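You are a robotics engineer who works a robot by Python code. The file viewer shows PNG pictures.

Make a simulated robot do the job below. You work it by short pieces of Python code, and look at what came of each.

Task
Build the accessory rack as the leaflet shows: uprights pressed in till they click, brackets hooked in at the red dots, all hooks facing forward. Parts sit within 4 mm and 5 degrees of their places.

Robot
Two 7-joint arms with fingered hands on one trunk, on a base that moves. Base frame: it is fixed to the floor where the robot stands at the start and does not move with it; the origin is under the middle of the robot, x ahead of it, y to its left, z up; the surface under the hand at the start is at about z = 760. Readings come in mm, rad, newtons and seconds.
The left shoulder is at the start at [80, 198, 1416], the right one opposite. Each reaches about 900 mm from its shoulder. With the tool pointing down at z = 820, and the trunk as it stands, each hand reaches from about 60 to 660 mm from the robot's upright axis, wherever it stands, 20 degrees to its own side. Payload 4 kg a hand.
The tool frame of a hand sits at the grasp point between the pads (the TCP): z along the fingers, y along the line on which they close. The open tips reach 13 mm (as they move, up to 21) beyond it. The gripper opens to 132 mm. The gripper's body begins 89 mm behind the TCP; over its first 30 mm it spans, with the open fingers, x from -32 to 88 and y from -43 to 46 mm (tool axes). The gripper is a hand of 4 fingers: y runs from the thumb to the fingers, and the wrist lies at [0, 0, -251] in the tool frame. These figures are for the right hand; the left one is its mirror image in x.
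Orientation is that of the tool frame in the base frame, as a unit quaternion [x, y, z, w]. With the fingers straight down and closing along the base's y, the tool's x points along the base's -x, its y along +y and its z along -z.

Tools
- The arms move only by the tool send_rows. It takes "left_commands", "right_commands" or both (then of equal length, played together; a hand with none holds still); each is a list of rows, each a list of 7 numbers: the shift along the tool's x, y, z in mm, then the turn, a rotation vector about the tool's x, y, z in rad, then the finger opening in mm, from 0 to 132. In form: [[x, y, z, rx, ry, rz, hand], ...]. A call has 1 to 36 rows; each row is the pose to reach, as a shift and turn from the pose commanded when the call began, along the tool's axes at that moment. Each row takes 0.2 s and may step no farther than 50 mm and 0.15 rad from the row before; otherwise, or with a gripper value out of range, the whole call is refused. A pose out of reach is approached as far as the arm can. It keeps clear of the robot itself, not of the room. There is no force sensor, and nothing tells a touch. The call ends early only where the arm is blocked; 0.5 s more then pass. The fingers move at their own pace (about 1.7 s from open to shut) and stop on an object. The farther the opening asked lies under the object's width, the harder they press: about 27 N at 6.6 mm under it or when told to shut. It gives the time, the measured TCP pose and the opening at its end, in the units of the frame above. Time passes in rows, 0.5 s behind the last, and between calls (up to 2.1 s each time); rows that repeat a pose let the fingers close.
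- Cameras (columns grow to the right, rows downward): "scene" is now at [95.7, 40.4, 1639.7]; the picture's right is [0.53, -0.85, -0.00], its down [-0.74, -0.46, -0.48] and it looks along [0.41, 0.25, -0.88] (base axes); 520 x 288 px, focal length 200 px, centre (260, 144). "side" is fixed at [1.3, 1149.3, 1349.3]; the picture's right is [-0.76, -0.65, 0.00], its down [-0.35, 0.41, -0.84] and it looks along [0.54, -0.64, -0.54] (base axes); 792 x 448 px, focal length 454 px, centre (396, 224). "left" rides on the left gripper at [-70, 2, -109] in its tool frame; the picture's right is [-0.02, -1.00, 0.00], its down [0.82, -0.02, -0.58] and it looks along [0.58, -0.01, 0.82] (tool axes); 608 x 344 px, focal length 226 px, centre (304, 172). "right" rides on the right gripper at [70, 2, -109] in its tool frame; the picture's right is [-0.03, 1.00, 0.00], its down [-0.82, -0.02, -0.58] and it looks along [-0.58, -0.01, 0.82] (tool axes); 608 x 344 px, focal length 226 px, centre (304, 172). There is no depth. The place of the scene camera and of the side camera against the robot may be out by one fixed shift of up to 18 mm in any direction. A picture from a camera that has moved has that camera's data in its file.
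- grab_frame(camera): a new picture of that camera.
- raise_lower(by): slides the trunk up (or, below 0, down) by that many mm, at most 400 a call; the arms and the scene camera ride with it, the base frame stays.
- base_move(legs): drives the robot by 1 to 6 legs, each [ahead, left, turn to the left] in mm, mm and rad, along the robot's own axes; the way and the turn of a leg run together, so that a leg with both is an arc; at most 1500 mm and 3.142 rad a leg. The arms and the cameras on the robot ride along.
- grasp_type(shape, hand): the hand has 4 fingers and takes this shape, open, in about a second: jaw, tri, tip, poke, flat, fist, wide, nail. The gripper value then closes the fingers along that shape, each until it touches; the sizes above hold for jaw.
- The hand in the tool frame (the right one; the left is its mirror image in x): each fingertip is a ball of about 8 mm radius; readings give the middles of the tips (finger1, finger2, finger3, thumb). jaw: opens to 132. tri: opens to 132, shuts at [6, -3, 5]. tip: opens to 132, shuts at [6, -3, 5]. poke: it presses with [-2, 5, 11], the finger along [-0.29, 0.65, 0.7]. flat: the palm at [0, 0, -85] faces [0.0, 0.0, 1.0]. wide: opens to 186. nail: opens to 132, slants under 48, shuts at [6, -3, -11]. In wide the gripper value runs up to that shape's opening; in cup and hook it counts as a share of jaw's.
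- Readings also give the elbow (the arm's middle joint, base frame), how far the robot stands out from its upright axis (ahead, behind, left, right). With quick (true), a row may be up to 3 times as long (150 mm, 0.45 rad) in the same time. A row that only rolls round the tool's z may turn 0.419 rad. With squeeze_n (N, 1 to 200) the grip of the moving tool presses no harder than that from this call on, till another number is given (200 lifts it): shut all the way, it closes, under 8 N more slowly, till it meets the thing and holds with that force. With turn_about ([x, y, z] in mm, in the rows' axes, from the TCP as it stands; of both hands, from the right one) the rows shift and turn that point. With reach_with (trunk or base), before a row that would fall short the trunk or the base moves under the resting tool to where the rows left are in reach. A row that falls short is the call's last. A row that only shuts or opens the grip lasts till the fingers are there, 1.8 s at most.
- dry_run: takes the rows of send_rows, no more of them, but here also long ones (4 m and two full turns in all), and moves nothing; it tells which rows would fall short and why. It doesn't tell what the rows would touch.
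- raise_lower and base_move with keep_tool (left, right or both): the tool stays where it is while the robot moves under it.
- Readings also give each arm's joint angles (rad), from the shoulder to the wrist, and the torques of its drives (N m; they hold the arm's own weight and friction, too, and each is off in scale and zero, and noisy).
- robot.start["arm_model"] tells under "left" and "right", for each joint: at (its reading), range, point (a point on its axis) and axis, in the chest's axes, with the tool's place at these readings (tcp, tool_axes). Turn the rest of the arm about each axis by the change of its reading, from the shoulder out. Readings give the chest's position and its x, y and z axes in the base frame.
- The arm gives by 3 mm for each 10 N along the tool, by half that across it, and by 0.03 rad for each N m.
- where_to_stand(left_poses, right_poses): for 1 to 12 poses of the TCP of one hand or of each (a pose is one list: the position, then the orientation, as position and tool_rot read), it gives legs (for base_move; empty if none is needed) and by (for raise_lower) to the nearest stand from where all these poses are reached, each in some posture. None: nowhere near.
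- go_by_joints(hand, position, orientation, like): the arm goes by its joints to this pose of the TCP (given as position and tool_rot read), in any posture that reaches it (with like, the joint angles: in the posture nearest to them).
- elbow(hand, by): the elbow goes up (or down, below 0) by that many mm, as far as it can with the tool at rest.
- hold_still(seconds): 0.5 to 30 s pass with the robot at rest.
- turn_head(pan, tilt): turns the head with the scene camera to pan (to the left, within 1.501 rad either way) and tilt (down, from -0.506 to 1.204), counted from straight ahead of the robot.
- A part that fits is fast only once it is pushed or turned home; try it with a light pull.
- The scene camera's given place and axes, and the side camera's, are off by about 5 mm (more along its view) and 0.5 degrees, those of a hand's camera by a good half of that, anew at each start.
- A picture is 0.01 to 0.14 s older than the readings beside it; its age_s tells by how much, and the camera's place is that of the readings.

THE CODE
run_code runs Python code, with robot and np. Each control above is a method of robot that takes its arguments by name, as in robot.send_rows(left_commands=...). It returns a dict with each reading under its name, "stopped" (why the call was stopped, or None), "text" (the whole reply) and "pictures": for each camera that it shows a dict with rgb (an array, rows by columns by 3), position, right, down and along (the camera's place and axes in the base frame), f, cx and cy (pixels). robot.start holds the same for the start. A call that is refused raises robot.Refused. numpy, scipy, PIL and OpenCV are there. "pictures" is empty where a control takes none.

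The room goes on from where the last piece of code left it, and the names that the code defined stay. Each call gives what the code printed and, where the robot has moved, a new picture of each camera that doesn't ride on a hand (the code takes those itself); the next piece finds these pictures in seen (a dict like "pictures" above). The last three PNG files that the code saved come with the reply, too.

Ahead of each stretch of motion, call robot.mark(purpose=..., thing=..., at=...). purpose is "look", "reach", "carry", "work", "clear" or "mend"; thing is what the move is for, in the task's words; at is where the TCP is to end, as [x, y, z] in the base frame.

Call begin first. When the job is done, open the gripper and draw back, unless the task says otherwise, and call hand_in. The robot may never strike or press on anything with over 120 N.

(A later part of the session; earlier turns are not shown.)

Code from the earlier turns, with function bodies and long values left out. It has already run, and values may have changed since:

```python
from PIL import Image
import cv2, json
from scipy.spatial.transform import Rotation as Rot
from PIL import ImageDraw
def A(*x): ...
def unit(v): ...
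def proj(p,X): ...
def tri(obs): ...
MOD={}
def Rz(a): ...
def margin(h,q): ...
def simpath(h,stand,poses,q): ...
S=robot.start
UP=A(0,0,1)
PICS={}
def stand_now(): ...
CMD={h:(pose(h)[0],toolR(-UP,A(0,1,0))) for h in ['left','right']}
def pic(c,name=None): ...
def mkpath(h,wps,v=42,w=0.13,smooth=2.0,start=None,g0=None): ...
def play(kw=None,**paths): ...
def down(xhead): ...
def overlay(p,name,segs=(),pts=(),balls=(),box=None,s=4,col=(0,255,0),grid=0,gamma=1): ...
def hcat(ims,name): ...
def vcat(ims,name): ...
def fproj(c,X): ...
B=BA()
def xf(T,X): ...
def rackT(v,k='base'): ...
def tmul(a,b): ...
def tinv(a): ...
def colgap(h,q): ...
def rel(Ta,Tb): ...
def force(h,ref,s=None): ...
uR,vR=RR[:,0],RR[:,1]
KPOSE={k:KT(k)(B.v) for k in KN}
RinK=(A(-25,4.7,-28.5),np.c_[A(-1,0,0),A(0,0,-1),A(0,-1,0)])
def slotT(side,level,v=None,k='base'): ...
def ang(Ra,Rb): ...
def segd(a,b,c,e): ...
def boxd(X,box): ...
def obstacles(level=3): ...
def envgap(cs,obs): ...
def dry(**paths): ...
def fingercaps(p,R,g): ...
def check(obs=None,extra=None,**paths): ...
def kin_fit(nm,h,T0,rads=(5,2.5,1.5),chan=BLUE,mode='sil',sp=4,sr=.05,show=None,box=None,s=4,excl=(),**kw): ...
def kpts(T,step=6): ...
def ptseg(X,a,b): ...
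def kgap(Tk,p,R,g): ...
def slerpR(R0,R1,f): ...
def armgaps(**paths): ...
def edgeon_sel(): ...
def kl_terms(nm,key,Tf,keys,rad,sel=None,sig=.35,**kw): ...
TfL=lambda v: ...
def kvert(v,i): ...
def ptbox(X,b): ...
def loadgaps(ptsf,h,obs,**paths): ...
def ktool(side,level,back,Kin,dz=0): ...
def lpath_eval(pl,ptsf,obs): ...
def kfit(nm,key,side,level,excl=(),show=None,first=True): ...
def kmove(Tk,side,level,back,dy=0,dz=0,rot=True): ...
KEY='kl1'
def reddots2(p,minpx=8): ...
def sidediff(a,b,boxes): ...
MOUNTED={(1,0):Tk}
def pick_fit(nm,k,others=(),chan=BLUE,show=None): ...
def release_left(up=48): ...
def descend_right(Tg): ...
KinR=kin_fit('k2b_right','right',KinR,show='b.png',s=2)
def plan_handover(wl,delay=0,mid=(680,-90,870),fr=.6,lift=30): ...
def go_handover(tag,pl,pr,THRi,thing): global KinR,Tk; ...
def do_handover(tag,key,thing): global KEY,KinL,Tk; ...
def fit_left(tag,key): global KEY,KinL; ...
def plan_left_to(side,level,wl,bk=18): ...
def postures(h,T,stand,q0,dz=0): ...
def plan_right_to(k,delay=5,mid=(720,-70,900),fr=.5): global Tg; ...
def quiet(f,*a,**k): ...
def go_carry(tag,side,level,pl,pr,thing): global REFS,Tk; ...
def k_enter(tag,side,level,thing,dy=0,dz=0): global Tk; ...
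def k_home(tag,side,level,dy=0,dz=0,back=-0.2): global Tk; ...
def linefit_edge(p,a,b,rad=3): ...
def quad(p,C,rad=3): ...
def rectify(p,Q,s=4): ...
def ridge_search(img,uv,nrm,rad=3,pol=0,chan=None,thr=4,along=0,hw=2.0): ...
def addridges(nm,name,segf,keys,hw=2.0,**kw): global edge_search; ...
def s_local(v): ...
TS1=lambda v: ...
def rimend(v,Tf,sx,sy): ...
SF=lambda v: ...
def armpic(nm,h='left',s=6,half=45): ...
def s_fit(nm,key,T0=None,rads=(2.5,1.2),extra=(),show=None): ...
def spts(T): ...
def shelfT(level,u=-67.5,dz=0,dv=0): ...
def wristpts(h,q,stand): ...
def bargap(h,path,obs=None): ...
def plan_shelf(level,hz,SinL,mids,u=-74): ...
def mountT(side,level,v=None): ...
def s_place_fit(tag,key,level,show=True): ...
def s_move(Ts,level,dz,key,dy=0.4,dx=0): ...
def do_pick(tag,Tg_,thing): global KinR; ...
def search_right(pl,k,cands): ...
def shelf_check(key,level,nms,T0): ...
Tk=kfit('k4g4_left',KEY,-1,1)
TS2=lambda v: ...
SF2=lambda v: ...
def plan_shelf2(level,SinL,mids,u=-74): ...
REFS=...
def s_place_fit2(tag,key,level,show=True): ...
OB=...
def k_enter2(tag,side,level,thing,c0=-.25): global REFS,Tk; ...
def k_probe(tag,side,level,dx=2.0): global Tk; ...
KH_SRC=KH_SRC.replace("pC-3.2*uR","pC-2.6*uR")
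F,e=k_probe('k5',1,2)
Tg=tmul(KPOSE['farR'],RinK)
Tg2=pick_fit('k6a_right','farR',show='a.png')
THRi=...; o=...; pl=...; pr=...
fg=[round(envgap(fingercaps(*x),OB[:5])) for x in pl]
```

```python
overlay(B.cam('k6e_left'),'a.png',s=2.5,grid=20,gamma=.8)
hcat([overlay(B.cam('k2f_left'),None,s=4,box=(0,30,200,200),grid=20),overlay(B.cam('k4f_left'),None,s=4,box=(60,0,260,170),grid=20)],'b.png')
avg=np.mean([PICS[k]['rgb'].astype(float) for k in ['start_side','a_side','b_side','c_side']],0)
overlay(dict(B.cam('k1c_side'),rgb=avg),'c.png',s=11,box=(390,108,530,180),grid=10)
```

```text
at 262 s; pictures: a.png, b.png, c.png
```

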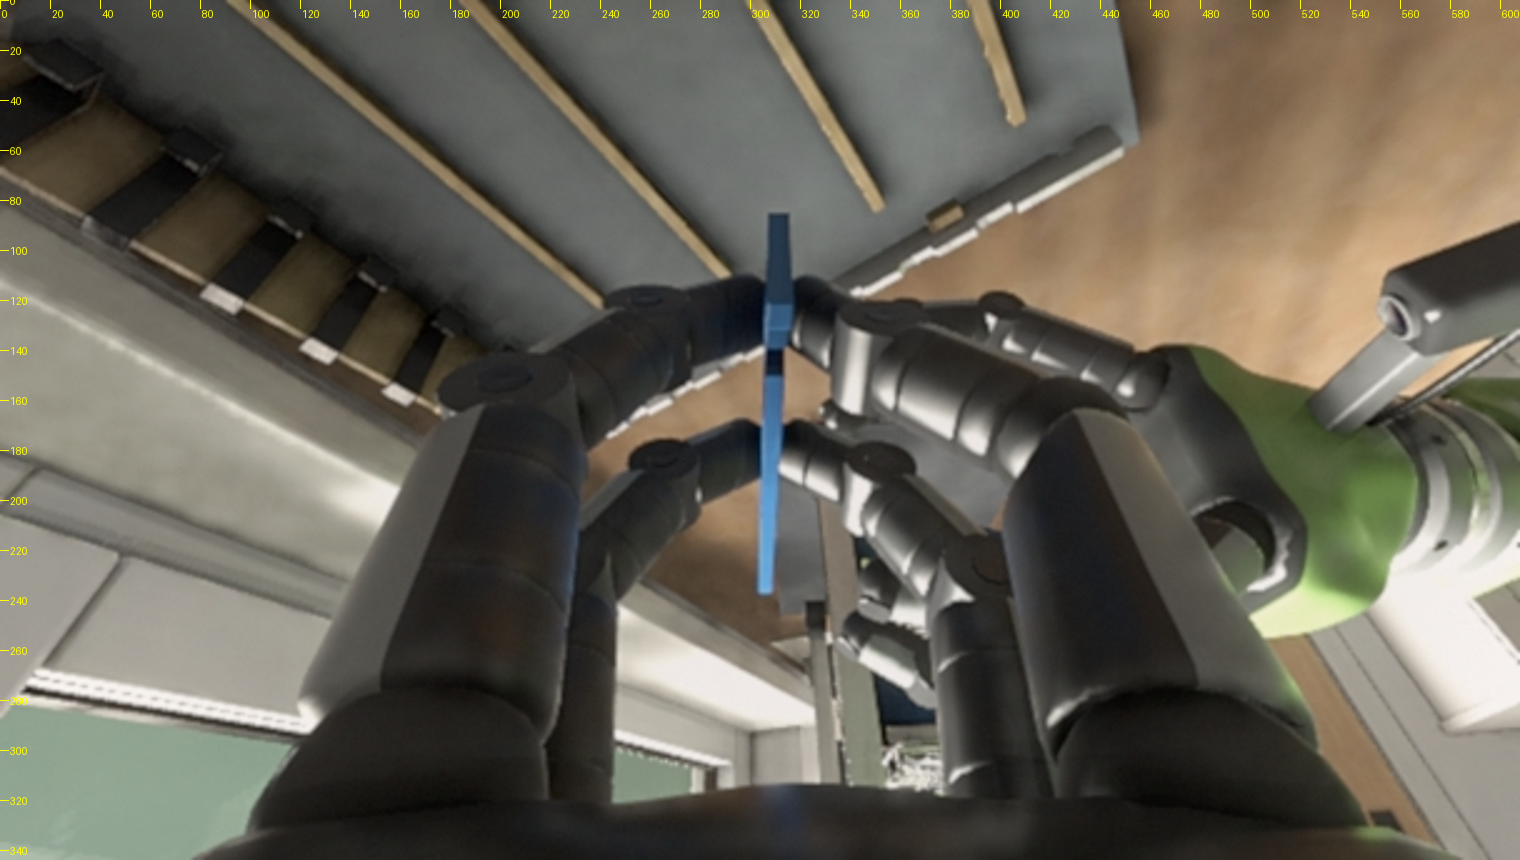

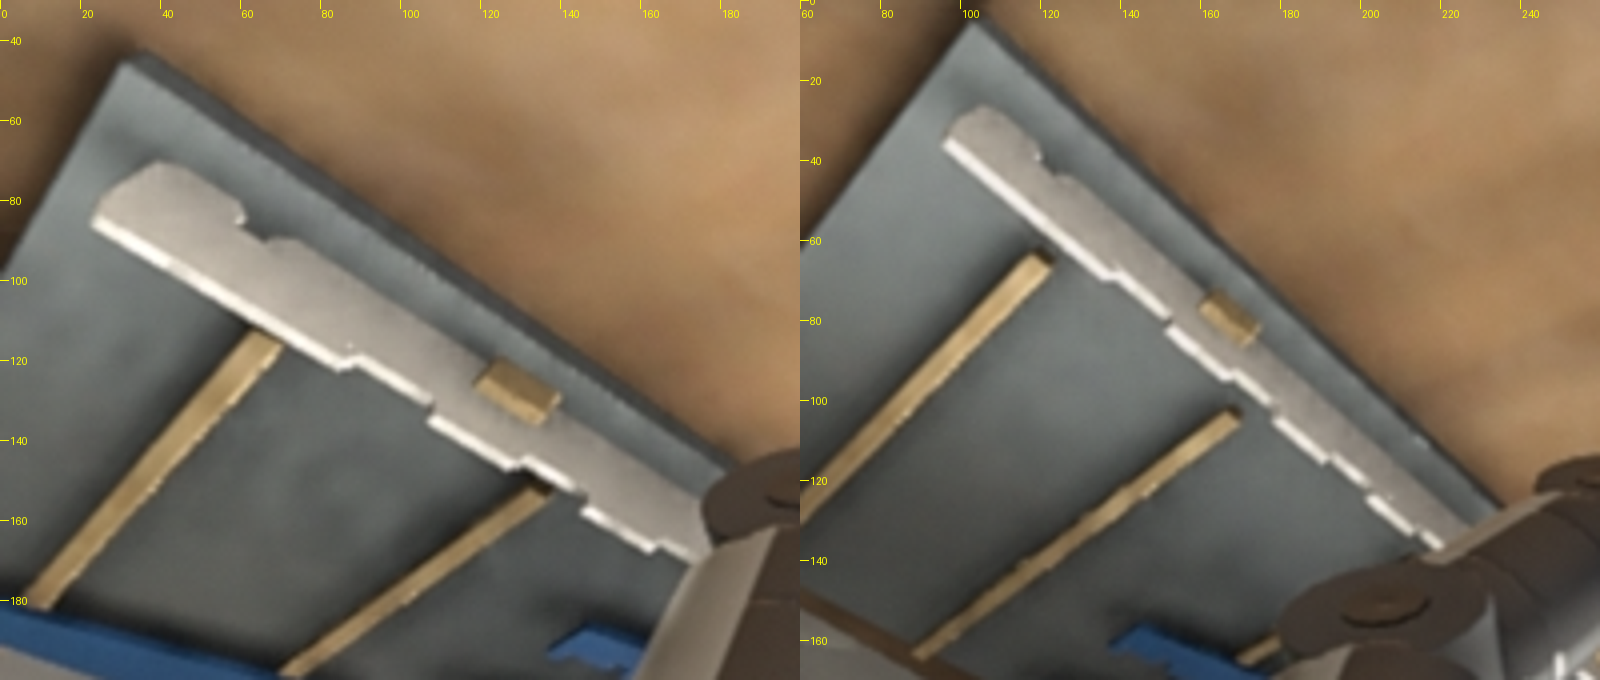

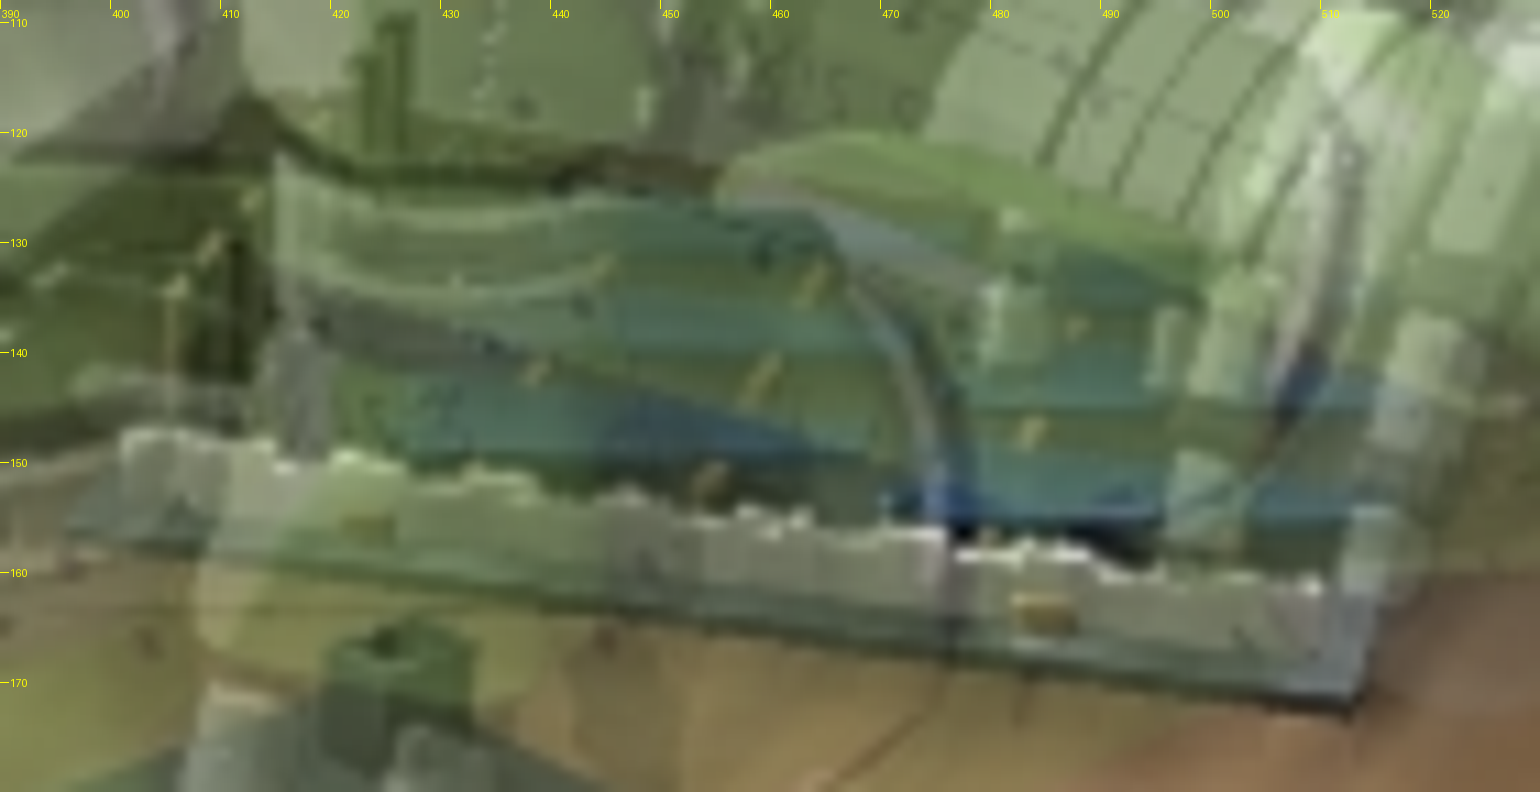

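```python
for nm in['k2f_left','k4f_left','k6e_left','k6a_right','k3a_right','k5a_right','k6c_left','k5b_right','k6b_right','k4a_right','k2a_right','k3b_right']: B.usepic(nm)
Xn,e1=tri([(B.cam('k2f_left'),23.8,85.7),(B.cam('k4f_left'),96.5,36),(B.cam('k6e_left'),448.5,61)]);print(Xn,e1)
Xf,e2=tri([(B.cam('k3a_right'),379.5,236.5),(B.cam('k6a_right'),573,236),(B.cam('k1c_side'),401.5,147.3)]);print(Xf,e2)
print(np.linalg.norm(Xf-Xn),np.arctan2(*(Xf-Xn)[[1,0]]))
def planeview(c,O,ex,ez,xr,zr,s=4,grid=10,gamma=.8):
    W=int((xr[1]-xr[0])*s);Hh=int((zr[1]-zr[0])*s);jj,ii=np.meshgrid(np.arange(W),np.arange(Hh))
    X=O+(xr[0]+(jj.ravel()+.5)/s)[:,None]*ex+(zr[1]-(ii.ravel()+.5)/s)[:,None]*ez
    uv=fproj(c,X).reshape(Hh,W,2).astype(np.float32)-.5;bad=((X-c['position'])@c['along']<10).reshape(Hh,W);uv[bad]=-50
    im=cv2.remap((255*(np.asarray(c['rgb'])/255.)**gamma).astype(np.uint8),uv[...,0],uv[...,1],cv2.INTER_CUBIC);im=Image.fromarray(im);dr=ImageDraw.Draw(im,'RGBA')
    for x in np.arange(np.ceil(xr[0]/grid)*grid,xr[1],grid):
        dr.line([((x-xr[0])*s,0),((x-xr[0])*s,7)],fill=(255,255,0))
        if x%(2*grid)==0 or s>7: dr.text(((x-xr[0])*s+2,6),str(int(x)),fill=(255,255,0))
    for z in np.arange(np.ceil(zr[0]/grid)*grid,zr[1],grid): dr.line([(0,(zr[1]-z)*s),(7,(zr[1]-z)*s)],fill=(255,255,0));dr.text((9,(zr[1]-z)*s-5),str(int(z)),fill=(255,255,0))
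    return im
ex=unit((Xf-Xn)*A(1,1,0));ey=np.cross(UP,ex);O=(Xf+Xn)/2
ims=[planeview(B.cam(nm),O+sg_*2*ey,ex,UP,(-180,180),(-38,12),s=4.3) for nm,sg_ in[('k2f_left',1),('k4f_left',1),('k1c_side',1),('k6c_left',-1),('k5a_right',-1),('k6b_right',-1)]]
vcat(ims,'a.png')
```

```text
[521.256   7.03  790.293] [0.69, 0.44, 0.26]
[828.185 131.272 789.325] [0.92, 0.27, 1.11]
331.12252113699066 0.3846290640102903
at 262 s; pictures: a.png
```

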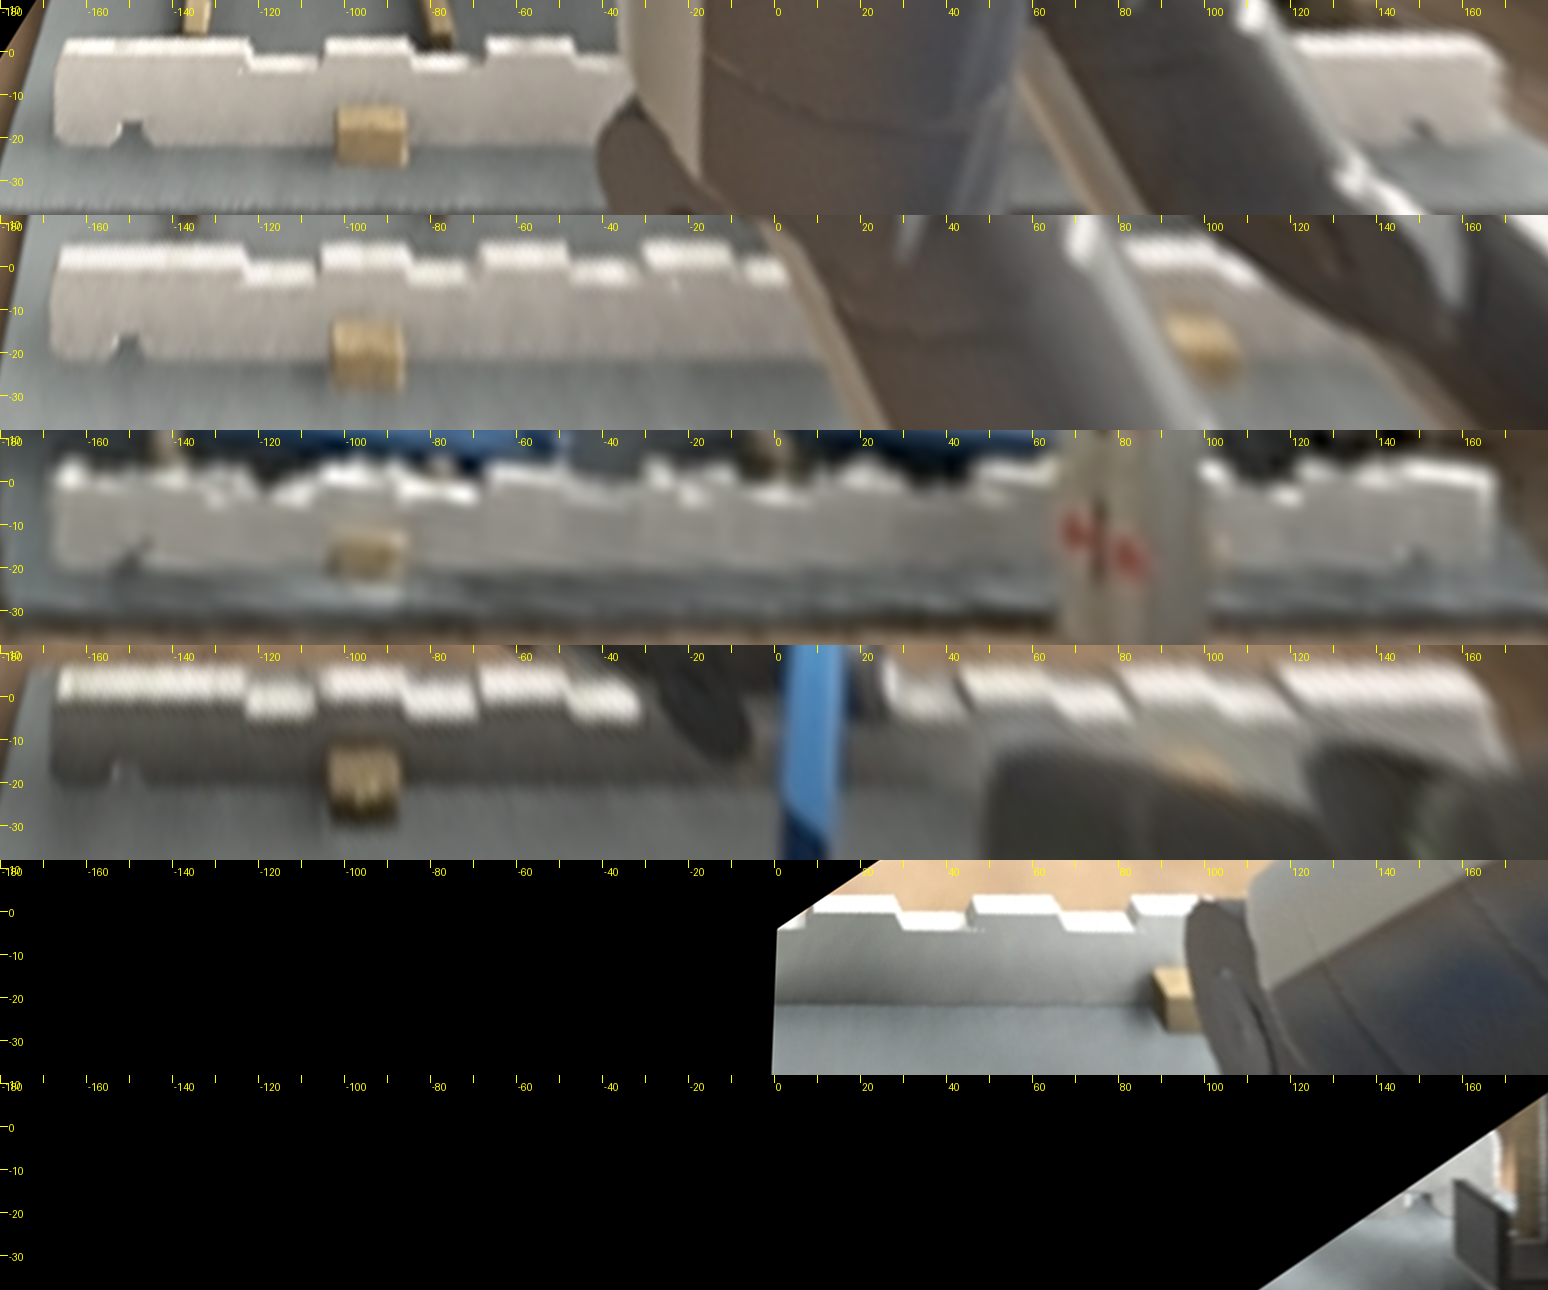

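```python
a1=overlay(B.cam('k6b_right'),None,s=6,box=(490,215,608,335),grid=10,gamma=.55)
a2=overlay(B.cam('k6a_right'),None,s=6,box=(490,185,608,305),grid=10,gamma=.55)
hcat([a1,a2],'a.png')
a1=overlay(B.cam('k3b_right'),None,s=6,box=(0,220,118,340),grid=10,gamma=.55)
a2=overlay(B.cam('k6e_left'),None,s=6,box=(0,5,140,125),grid=10,gamma=.55)
hcat([a1,a2],'b.png')
a1=overlay(B.cam('k1f_left'),None,s=8,box=(30,210,125,290),grid=10,gamma=.55)
a2=overlay(B.cam('k2f_left'),None,s=11,box=(235,215,290,273),grid=10,gamma=.55)
hcat([a1,a2],'c.png')
```

```text
at 262 s; pictures: a.png, b.png, c.png
```

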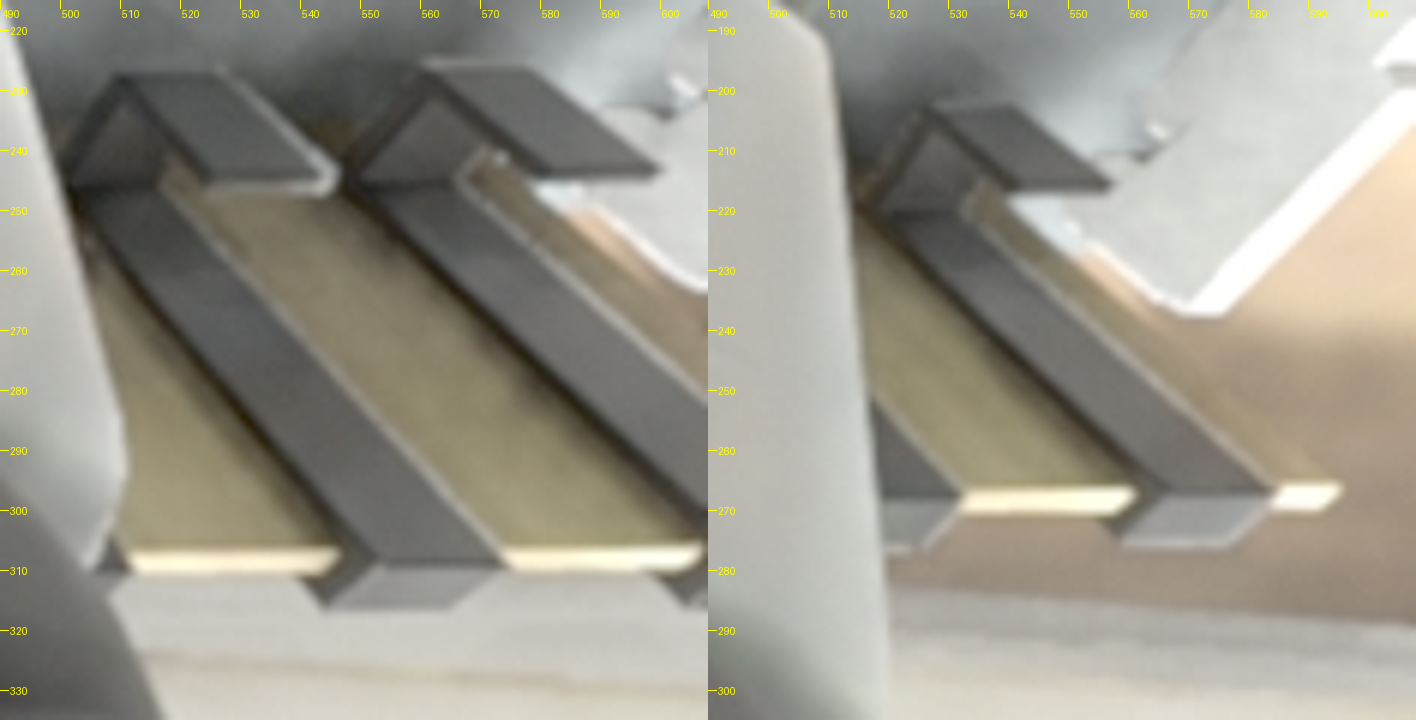

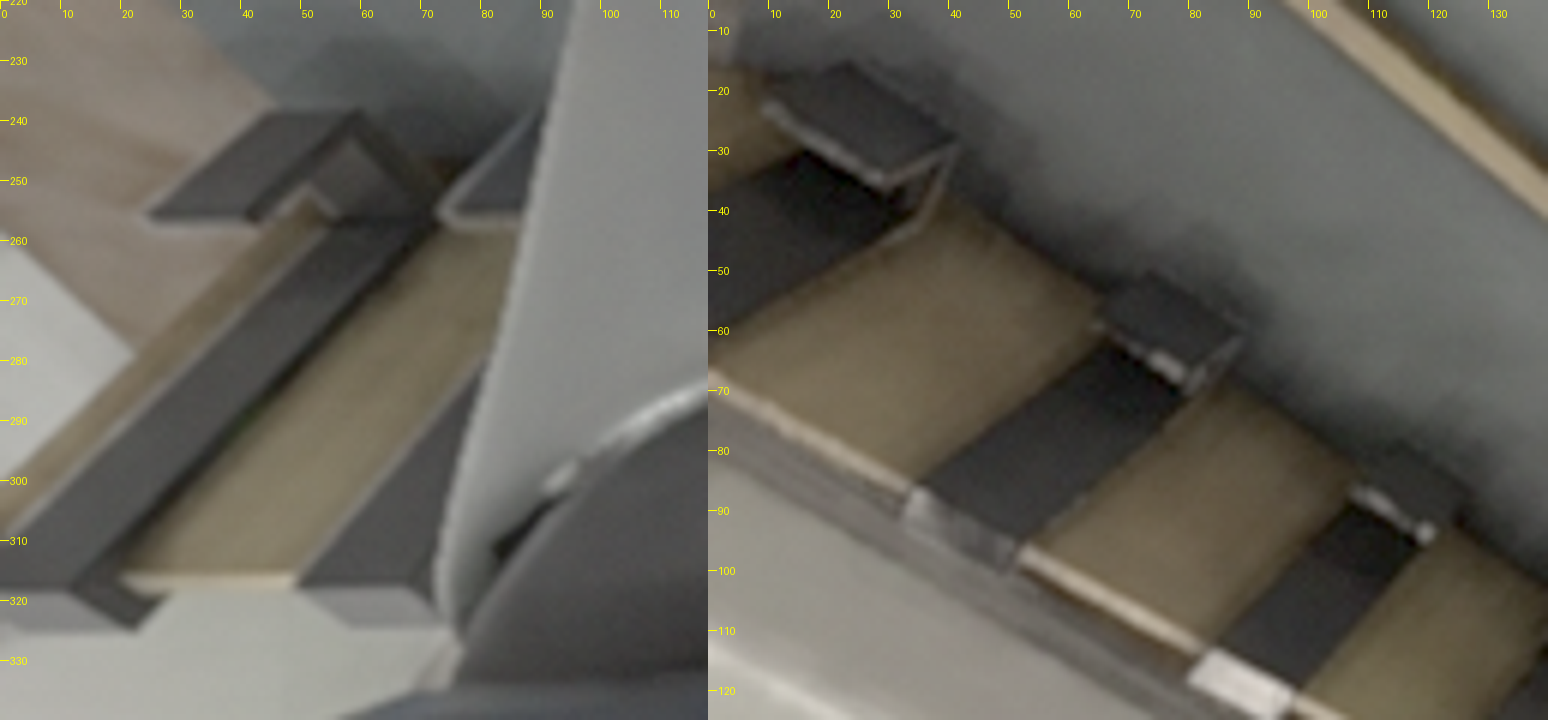

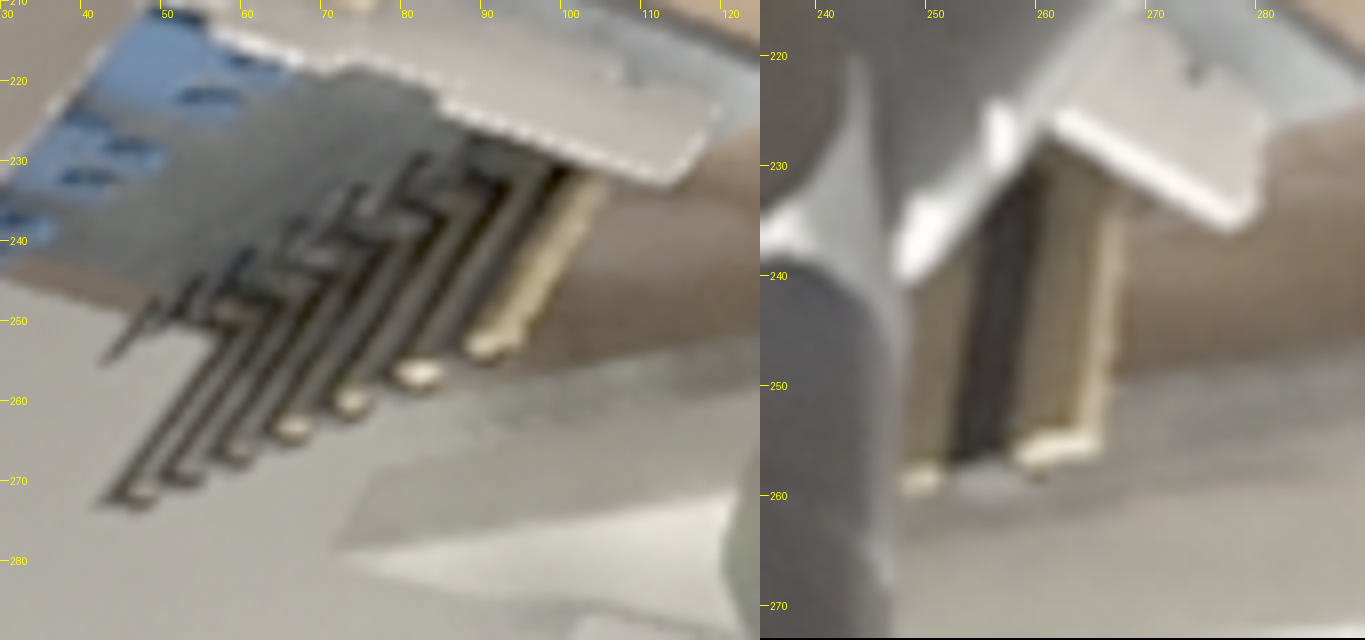

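```python
for u1,u2 in[(254.5,246),(303.7,304.7),(353.2,363.2)]: print(tri([(B.cam('k5a_right'),u1,273.4),(B.cam('k5b_right'),u2,315.2)]))
print(tri([(B.cam('k6a_right'),318.5,274.3),(B.cam('k6b_right'),319.3,315.2)]),tri([(B.cam('k3a_right'),291,273),(B.cam('k3b_right'),290,316.5)]))
# leftmost hook from two sides
print(tri([(B.cam('k3a_right'),340.5,272.3),(B.cam('k6a_right'),571.3,271.8)]))
print('lip top',tri([(B.cam('k5a_right'),303,219.3),(B.cam('k5b_right'),304,250.5)]),'lip bottom',tri([(B.cam('k5a_right'),303,205),(B.cam('k5b_right'),304,231.5)]))
print('lip top L',tri([(B.cam('k3a_right'),337,218.3),(B.cam('k6a_right'),549,216.3)]),'lip bottom',tri([(B.cam('k3a_right'),335,203.7),(B.cam('k6a_right'),533.5,202.5)]))
hcat([overlay(B.cam(nm),None,s=6,box=bx,grid=10,gamma=.6) for nm,bx in[('k5a_right',(240,195,370,290)),('k5b_right',(240,225,370,320))]],'a.png')
```

```text
(array([892.038, -44.8  , 824.798]), [0.34, 0.34])
(array([879.451,  -9.893, 824.623]), [0.02, 0.02])
(array([866.081,  24.685, 824.864]), [0.22, 0.22])
(array([900.021, -82.096, 828.75 ]), [0.03, 0.03]) (array([855.167,  59.373, 822.83 ]), [0.3, 0.3])
(array([837.62 ,  92.545, 825.286]), [0.18, 0.18])
lip top (array([853.27 , -20.11 , 796.693]), [0.07, 0.07]) lip bottom (array([853.506, -20.085, 780.431]), [0.11, 0.11])
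lip top L (array([816.698,  84.055, 792.174]), [0.22, 0.22]) lip bottom (array([815.772,  83.733, 776.63 ]), [0.12, 0.12])
at 262 s; pictures: a.png
```

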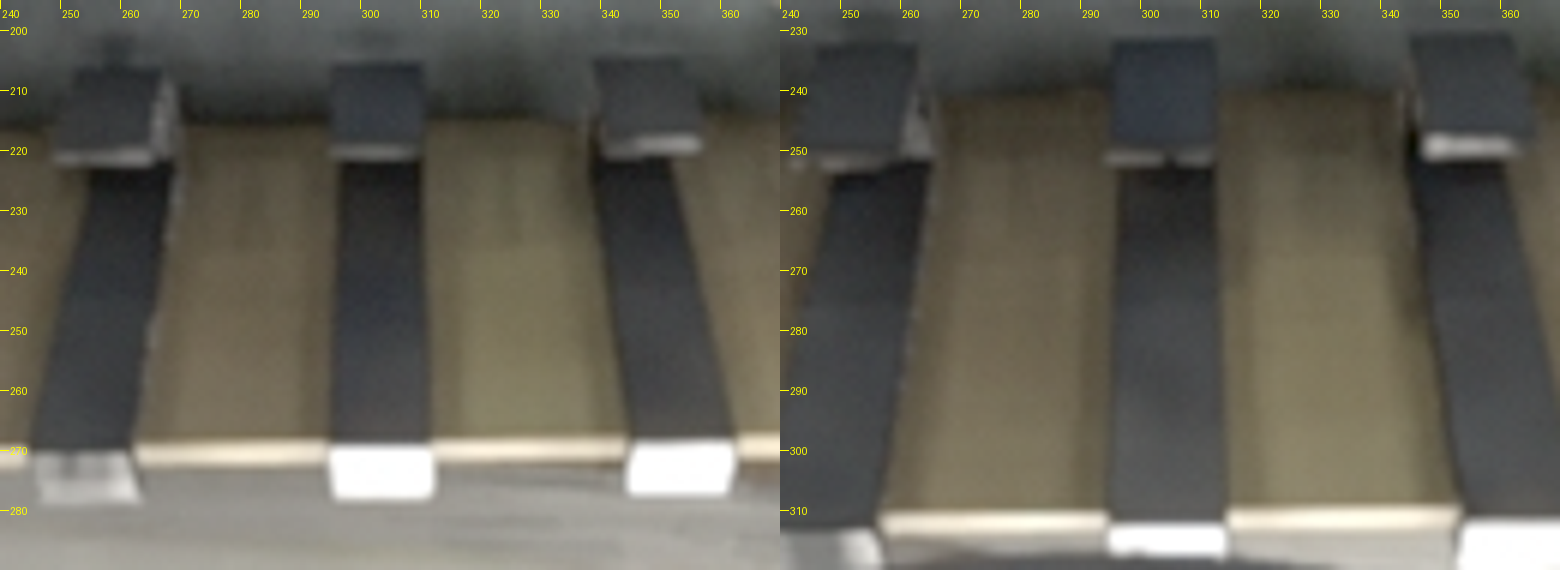

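```python
B.add('hdim',[13,12,2.5,52,18,16,12],[1.5,2,.7,4,3,3,5])  # width, clip length, strip, height, foot, lip, back leg
B.add('hrow',[877,-11,826,.382,37.7],[5,5,4,.01,.5])
for i in range(7): B.add('dH%d'%i,np.zeros(6),[.5,.7,.2,.01,.03,.015])
def hpoly(v):
    w,Lt,t,Hf,Lf,Hl,Hb=v['hdim'];a=-Lt/2
    return np.array([(Lt/2,0),(a,0),(a,-Hf+t),(a-Lf+t,-Hf+t),(a-Lf+t,-Hf+Hl),(a-Lf,-Hf+Hl),(a-Lf,-Hf),(a+t,-Hf),(a+t,-t),(Lt/2-t,-t),(Lt/2-t,-Hb),(Lt/2,-Hb)])
NH=12
def extrude(p,t):
    n=len(p);o=[]
    for y in(t,-t): o+=[((p[i][0],y,p[i][1]),(p[(i+1)%n][0],y,p[(i+1)%n][1])) for i in range(n)]
    return np.array(o+[((x,t,z),(x,-t,z)) for x,z in p],float)
def h_local(v): return extrude(hpoly(v),v['hdim'][0]/2)
def HT(i): 
    def f(v):
        x=v['hrow'];e=v['dH%d'%i];R=Rz(x[3]);return tmul((x[:3]+R@A(0,(i-3)*x[4],0),R),(e[:3],Rot.from_rotvec(e[3:]).as_matrix()))
    return f
def hpt(v,T,j,s_): p=hpoly(v)[j];return T[1]@A(p[0],s_*v['hdim'][0]/2,p[1])+T[0]
def h_boxes(v,T,e=.25):
    w,Lt,t,Hf,Lf,Hl,Hb=v['hdim'];a=-Lt/2;w=w/2-e
    return [(*T,A(x0+e,-w,z0+e),A(x1-e,w,z1-e)) for x0,x1,z0,z1 in[(a,-a,-t,0),(a,a+t,-Hf,0),(a-Lf,a+t,-Hf,-Hf+t),(a-Lf,a-Lf+t,-Hf,-Hf+Hl),(-a-t,-a,-Hb,0)]]
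PT={('k5a_right',3):[(1,-1,295.2,269.5),(1,1,312.3,269.2),(0,-1,295,278.2),(0,1,312.7,278.2),(5,-1,295.2,218.8),(5,1,310.7,218.8),(6,-1,295.5,205.3),(6,1,310.3,205.3)],
('k5b_right',3):[(1,-1,294.5,312.2),(1,1,314.5,312),(5,-1,294.3,250.3),(5,1,312.7,250.2),(6,-1,295.2,231.5),(6,1,312.3,231.3)],
('k6b_right',5):[(1,-1,552.3,309.3),(1,1,574.2,309.3),(0,-1,544.5,316.7),(0,1,565.3,316.3),(6,-1,509.2,227.5),(6,1,528,226.7),(5,-1,525.5,245.2),(5,1,546.3,244.7)],
('k6a_right',6):[(1,-1,566.2,267.2),(1,1,585.3,267),(0,-1,558.7,275.8),(0,1,577.3,275.8),(6,-1,526.2,202.5),(6,1,541.2,202),(5,-1,542,215.8),(5,1,557.5,215.5)],
('k3b_right',0):[(6,-1,44.7,238.7),(6,1,60,238.3),(5,-1,23.8,255.8),(5,1,41.7,255.8),(1,1,12,318.3),(0,1,22.8,325)]}
for (nm,i),L_ in PT.items():
    B.points('hp%d_'%i+nm,nm,['hdim','hrow','dH%d'%i],lambda v,i=i,L_=L_:np.array([hpt(v,HT(i)(v),j,s_) for j,s_,_,_ in L_]),[x[2:] for x in L_],.5)
HK=['hdim','hrow']+['dH%d'%i for i in range(7)]
B.solve(free=HK+['d_k5b_right','d_k6b_right','d_k3b_right'],verbose=False);B.pr('hdim','hrow','d_k5b_right','d_k6b_right','d_k3b_right')
print({t[0]:round(float(np.sqrt(np.mean(t[2](B.v)**2))),2) for t in B.terms if t[0][:2]=='hp'})
allh=lambda:[tuple(x) for i in range(7) for x in xf(HT(i)(B.v),h_local(B.v))]
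vcat([overlay(B.cam('k6a_right'),None,segs=allh(),s=4,box=(230,190,608,290),gamma=.6),overlay(B.cam('k6e_left'),None,segs=allh(),s=4,box=(0,0,378,180),gamma=.6)],'a.png')
```

```text
hdim [12.9407  9.8992  2.5    48.521  18.9112 15.6788 12.    ] +- [0.1662 0.2782 0.7    0.4548 0.4489 0.2212 5.    ]
hrow [879.714   -9.9682 824.8121   0.3838  37.4646] +- [1.0464 0.635  0.6247 0.0041 0.4336]
d_k5b_right [-0.4144 -0.1442 -0.0662  0.     -0.0001 -0.    ] +- [0.4587 0.2707 0.358  0.0017 0.0017 0.0017]
d_k6b_right [-0.3215 -0.3032 -0.4941 -0.0008 -0.0001  0.0002] +- [0.4883 0.55   0.4025 0.0016 0.0017 0.0016]
d_k3b_right [ 0.1152  0.0838  0.0594 -0.0002  0.      0.0003] +- [0.5633 0.5639 0.438  0.0016 0.0016 0.0016]
{'hp3_k5a_right': 0.8, 'hp3_k5b_right': 1.05, 'hp5_k6b_right': 0.81, 'hp6_k6a_right': 0.93, 'hp0_k3b_right': 0.59}
at 262 s; pictures: a.png
```

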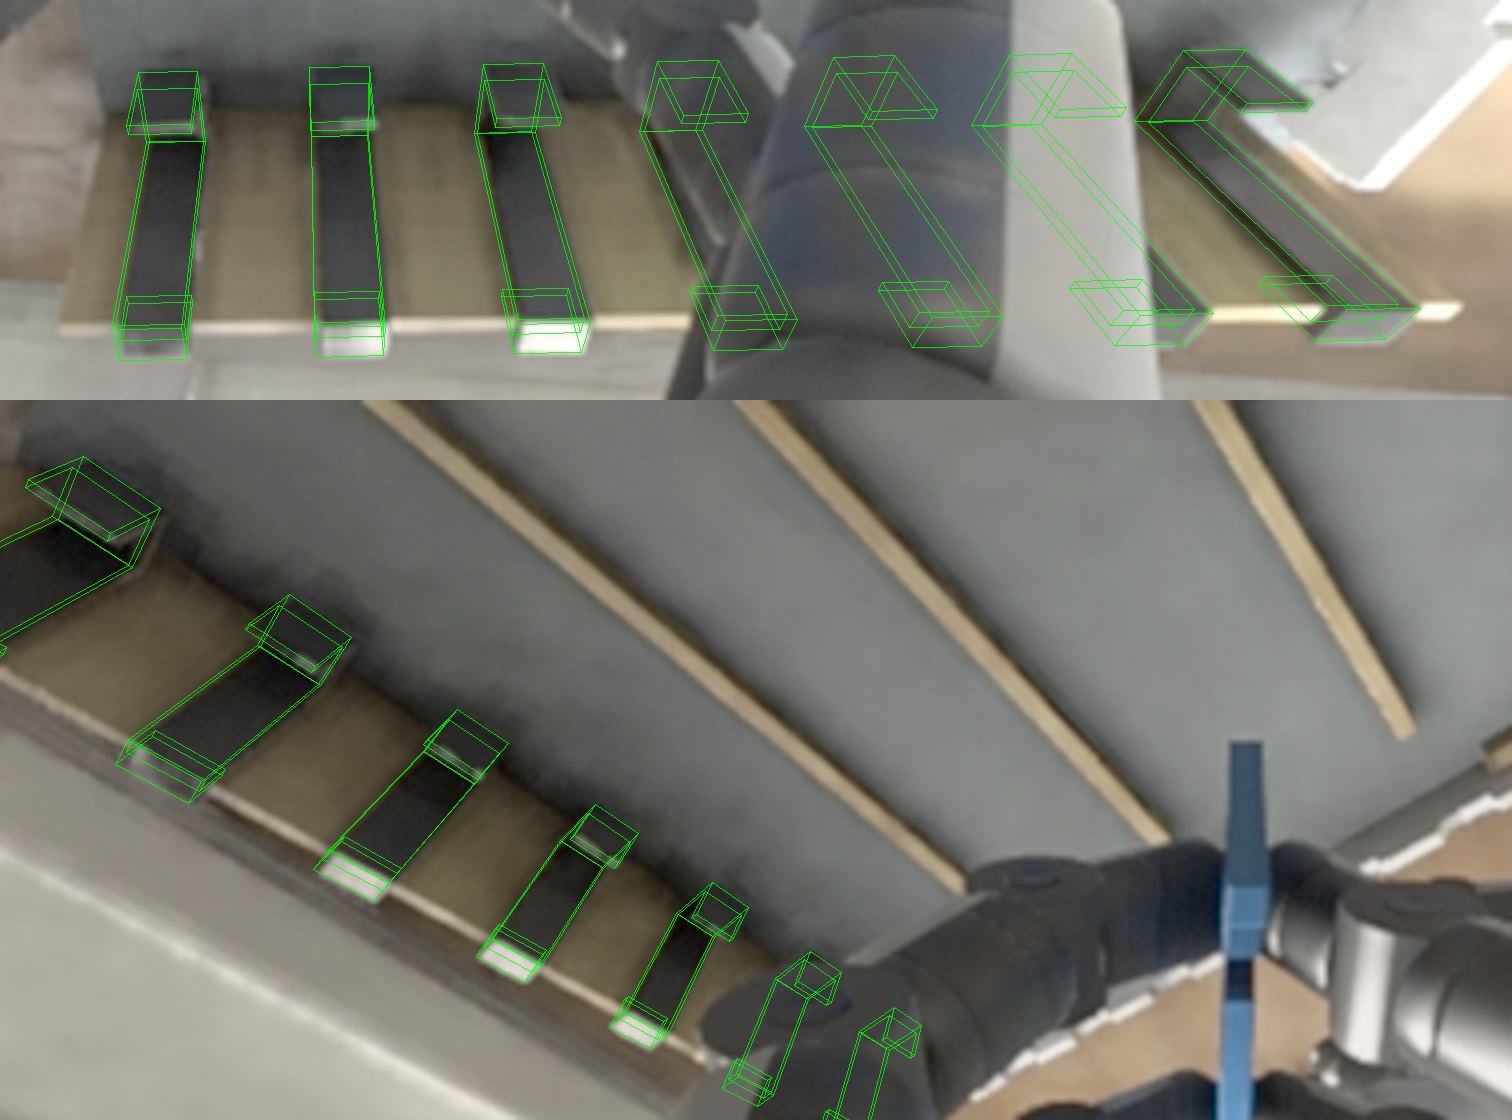

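```python
cands=[]
for nm,p in PICS.items():
    if p['cam'] in('left','right'):
        for i in (0,6):
            T=HT(i)(B.v);X=T[0];o=T[1].T@(A(p['position'])-X);zz=(X-p['position'])@A(p['along']);uv=proj(p,X)[0]
            if zz>20 and 0<uv[0]<608 and 0<uv[1]<315 and o[0]>-.35*np.linalg.norm(o): cands.append((nm,i,o.round(0).tolist(),uv.round(0).tolist()))
for c_ in cands: print(c_)
ims=[]
for nm in['k1f_left','k1j_left','k3f_left']:
    c=B.cam(nm);uv=fproj(c,HT(6)(B.v)[0][None])[0];bx=(int(uv[0]-50),int(uv[1]-25),int(uv[0]+15),int(uv[1]+30))
    ims.append(vcat([overlay(c,None,s=8,box=bx,gamma=.6),overlay(c,None,s=8,box=bx,gamma=.6,segs=[tuple(x) for i in(0,3,6) for x in xf(HT(i)(B.v),h_local(B.v))[:12]])],None))
hcat(ims,'a.png')
```

```text
('q_left', 0, [-40.0, 705.0, 188.0], [582.0, 134.0])
('q_left', 6, [-35.0, 481.0, 188.0], [543.0, 165.0])
('r_left', 0, [-38.0, 706.0, 171.0], [594.0, 127.0])
('r_left', 6, [-32.0, 482.0, 172.0], [555.0, 158.0])
('s_left', 0, [-39.0, 706.0, 137.0], [604.0, 111.0])
('s_left', 6, [-33.0, 482.0, 138.0], [568.0, 138.0])
('k1f_left', 0, [-120.0, 764.0, 132.0], [41.0, 273.0])
('k1f_left', 6, [-113.0, 541.0, 132.0], [84.0, 255.0])
('k1g_left', 0, [-107.0, 755.0, 129.0], [35.0, 272.0])
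('k1g_left', 6, [-100.0, 531.0, 129.0], [77.0, 253.0])
('k1h_left', 0, [-101.0, 752.0, 131.0], [32.0, 271.0])
('k1h_left', 6, [-95.0, 528.0, 131.0], [74.0, 251.0])
('k1i_left', 0, [-101.0, 750.0, 123.0], [29.0, 274.0])
('k1i_left', 6, [-95.0, 527.0, 123.0], [71.0, 255.0])
('k1j_left', 0, [-102.0, 750.0, 123.0], [30.0, 273.0])
('k1j_left', 6, [-96.0, 527.0, 123.0], [72.0, 254.0])
('k2b_left', 0, [-114.0, 760.0, 167.0], [51.0, 255.0])
('k2b_left', 6, [-108.0, 537.0, 167.0], [94.0, 233.0])
('k3f_left', 0, [-119.0, 761.0, 226.0], [64.0, 229.0])
('k3f_left', 6, [-113.0, 538.0, 226.0], [109.0, 204.0])
('k3g_left', 0, [-108.0, 753.0, 226.0], [59.0, 225.0])
('k3g_left', 6, [-102.0, 529.0, 226.0], [105.0, 200.0])
('k3h_left', 0, [-102.0, 752.0, 225.0], [59.0, 225.0])
('k3h_left', 6, [-97.0, 528.0, 225.0], [104.0, 199.0])
('k3i_left', 0, [-103.0, 750.0, 218.0], [56.0, 229.0])
('k3i_left', 6, [-97.0, 526.0, 218.0], [101.0, 203.0])
('k3j_left', 0, [-104.0, 750.0, 218.0], [56.0, 227.0])
('k3j_left', 6, [-98.0, 527.0, 218.0], [101.0, 202.0])
('k4b_left', 0, [-116.0, 760.0, 267.0], [75.0, 212.0])
('k4b_left', 6, [-110.0, 537.0, 266.0], [120.0, 186.0])
('k5f_left', 0, [-115.0, 761.0, 356.0], [103.0, 187.0])
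('k5f_left', 6, [-110.0, 538.0, 356.0], [145.0, 158.0])
('k5g0_left', 0, [-106.0, 757.0, 354.0], [100.0, 185.0])
('k5g0_left', 6, [-102.0, 534.0, 354.0], [143.0, 156.0])
('k5g_left', 0, [-105.0, 757.0, 355.0], [99.0, 185.0])
('k5g_left', 6, [-101.0, 534.0, 355.0], [142.0, 155.0])
('k5p_left', 0, [-102.0, 754.0, 355.0], [100.0, 184.0])
('k5p_left', 6, [-98.0, 531.0, 355.0], [142.0, 154.0])
('k5h_left', 0, [-97.0, 752.0, 354.0], [97.0, 183.0])
('k5h_left', 6, [-92.0, 528.0, 354.0], [140.0, 153.0])
('k5i_left', 0, [-99.0, 751.0, 347.0], [96.0, 185.0])
('k5i_left', 6, [-94.0, 527.0, 347.0], [139.0, 155.0])
('k5j_left', 0, [-99.0, 753.0, 346.0], [95.0, 185.0])
('k5j_left', 6, [-94.0, 530.0, 346.0], [138.0, 155.0])
('k6b_left', 0, [-108.0, 760.0, 386.0], [106.0, 177.0])
('k6b_left', 6, [-104.0, 537.0, 386.0], [148.0, 147.0])
at 262 s; pictures: a.png
```

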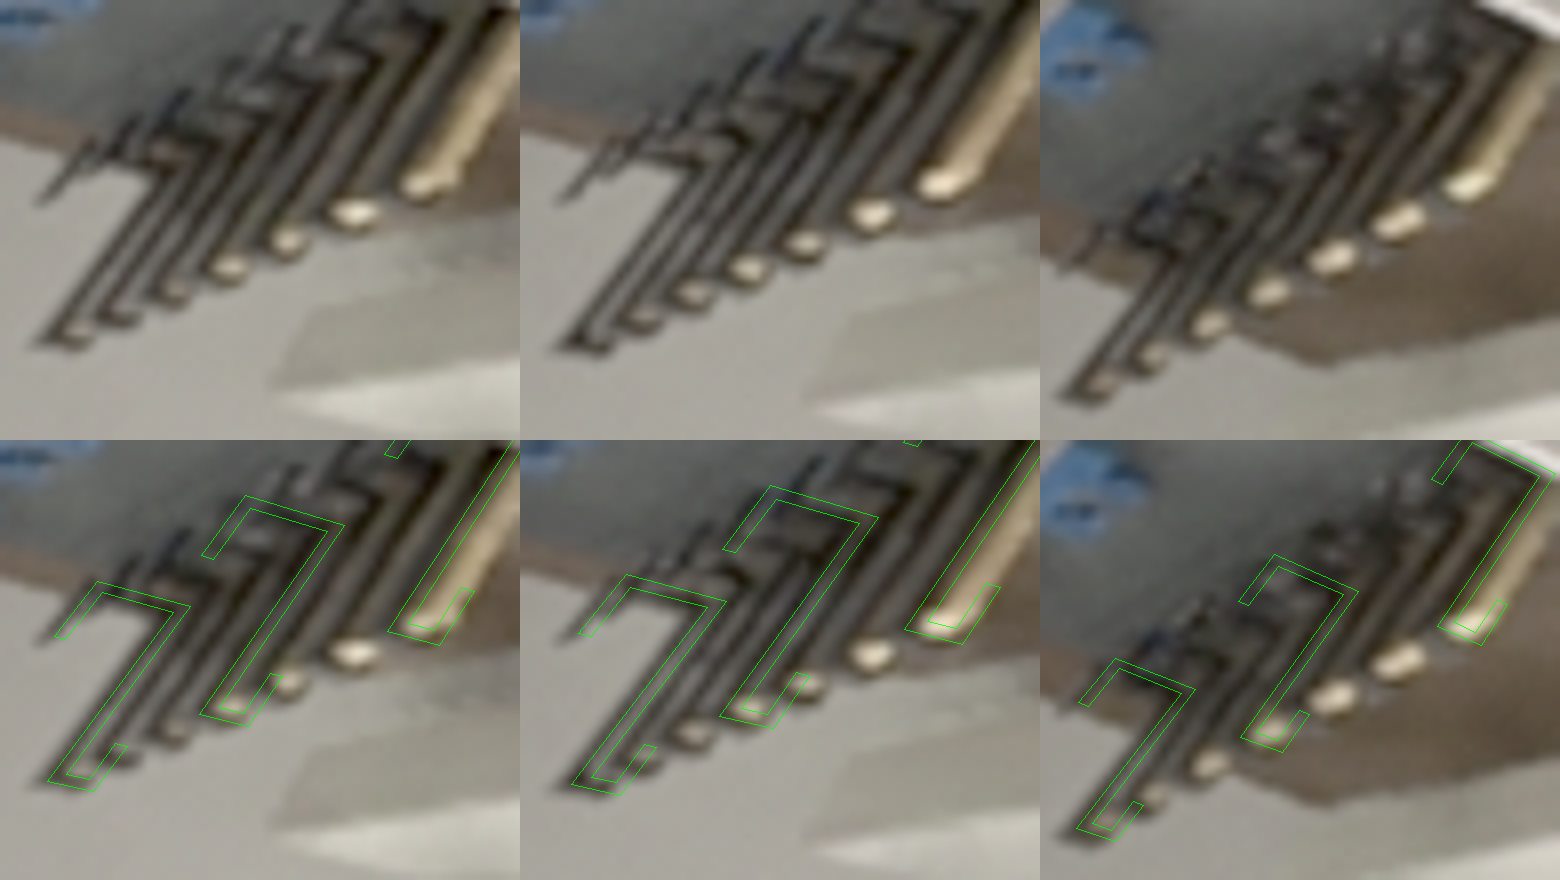

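```python
import inspect,time
st=stand_now();print(st)
def simto(h,Ts,q0=None,T0=None,g=40):
    p=mkpath(h,[dict(p=T[0],R=T[1]) for T in Ts],start=T0,g0=g,smooth=1)
    o=simpath(h,st,[(a,b) for a,b,c in p],S[h+'_joint angles'] if q0 is None else q0);return o
RAILC=A(674.7,69.2,779+5)
def rpt(u,v,z): 
    T=rackT(B.v);return A(*(T[0]+u*uR+v*vR)[:2],z)
print(rpt(-113.5,0,1098))
for h in('right','left'):
  for nm,h0,h1 in [('a',.384+np.pi,1.376+np.pi),('b',.384,1.376),('c',.384+np.pi,1.376),('d',.384,1.376+np.pi)]:
    Ts=[(RAILC+A(0,0,100),down(h0)),(RAILC,down(h0))]
    o=simto(h,Ts);q=o[-1][0];print(h,nm,'pick',q.round(2),np.round(o[-1][1:],2),round(colgap(h,q)),margin(h,q).min().round(2))
    o=simto(h,[(RAILC+A(0,0,100),down(h0)),(rpt(-200,-150,1100),slerpR(down(h0),down(h1),.6)),(rpt(-113.5,0,1125),down(h1)),(rpt(-113.5,0,1098),down(h1))],q,Ts[-1]);q=o[-1][0];print('   place',q.round(2),np.round(o[-1][1:],2),round(colgap(h,q)),margin(h,q).min().round(2))
print(MOD['right']['lim'],MOD['left']['lim'])
```

```text
(np.float64(204.6), np.float64(32.8), np.float64(0.24495516882722165), np.float64(1420.2))
[ 591.497  377.791 1098.   ]
right a pick [-0.3  -0.06  0.63  0.8   2.65  1.64  1.24] [0. 0.] 68 0.21
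   place [-0.86  0.68  0.79  0.36  2.3   2.3   0.46] [0. 0.] 121 0.32
right b pick [-0.3   0.03  0.39  1.    2.62  1.72 -1.94] [0. 0.] 76 0.25
   place [-0.86  0.69  0.67  0.52  2.23  2.4  -2.75] [0. 0.] 122 0.25
right c pick [-0.3  -0.06  0.63  0.8   2.65  1.64  1.24] [0. 0.] 68 0.21
   place [-0.83  1.12 -0.42  1.35  1.86  2.83  2.97] [18.76  0.17] 153 0.03
right d pick [-0.3   0.03  0.39  1.    2.62  1.72 -1.94] [0. 0.] 76 0.25
   place [-0.86  0.78  0.37  0.83  2.08  2.59  0.24] [0. 0.] 129 0.27
left a pick [-0.62  0.31  0.58  0.29  0.4  -1.4   2.73] [0.01 0.  ] 101 0.25
   place [ 0.28 -0.78  1.63  1.1   0.85 -2.14  2.97] [57.54  0.33] -24 0.03
left b pick [-0.62  0.34  0.36  0.58  0.44 -1.52 -0.37] [0.01 0.  ] 104 0.54
   place [ 0.11 -0.45  1.63  0.88  1.27 -2.83  0.71] [0.83 0.  ] 9 0.03
left c pick [-0.62  0.31  0.58  0.29  0.4  -1.4   2.73] [0.01 0.  ] 101 0.25
   place [ 0.11 -0.45  1.63  0.88  1.27 -2.83  0.71] [0.83 0.  ] 9 0.03
left d pick [-0.62  0.34  0.36  0.58  0.44 -1.52 -0.37] [0.01 0.  ] 104 0.54
   place [ 0.11 -0.45  1.63  0.88  1.27 -2.83 -2.43] [0.82 0.  ] 9 0.03
[[-1.867  1.867]
 [-1.152  2.164]
 [-0.454  1.658]
 [ 0.035  2.566]
 [-2.862  2.862]
 [-2.862  2.862]
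 [-3.002  3.002]] [[-1.867  1.867]
 [-1.152  2.164]
 [-0.454  1.658]
 [ 0.035  2.566]
 [-2.862  2.862]
 [-2.862  2.862]
 [-3.002  3.002]]
at 262 s; pictures: none, as the robot has not moved
```

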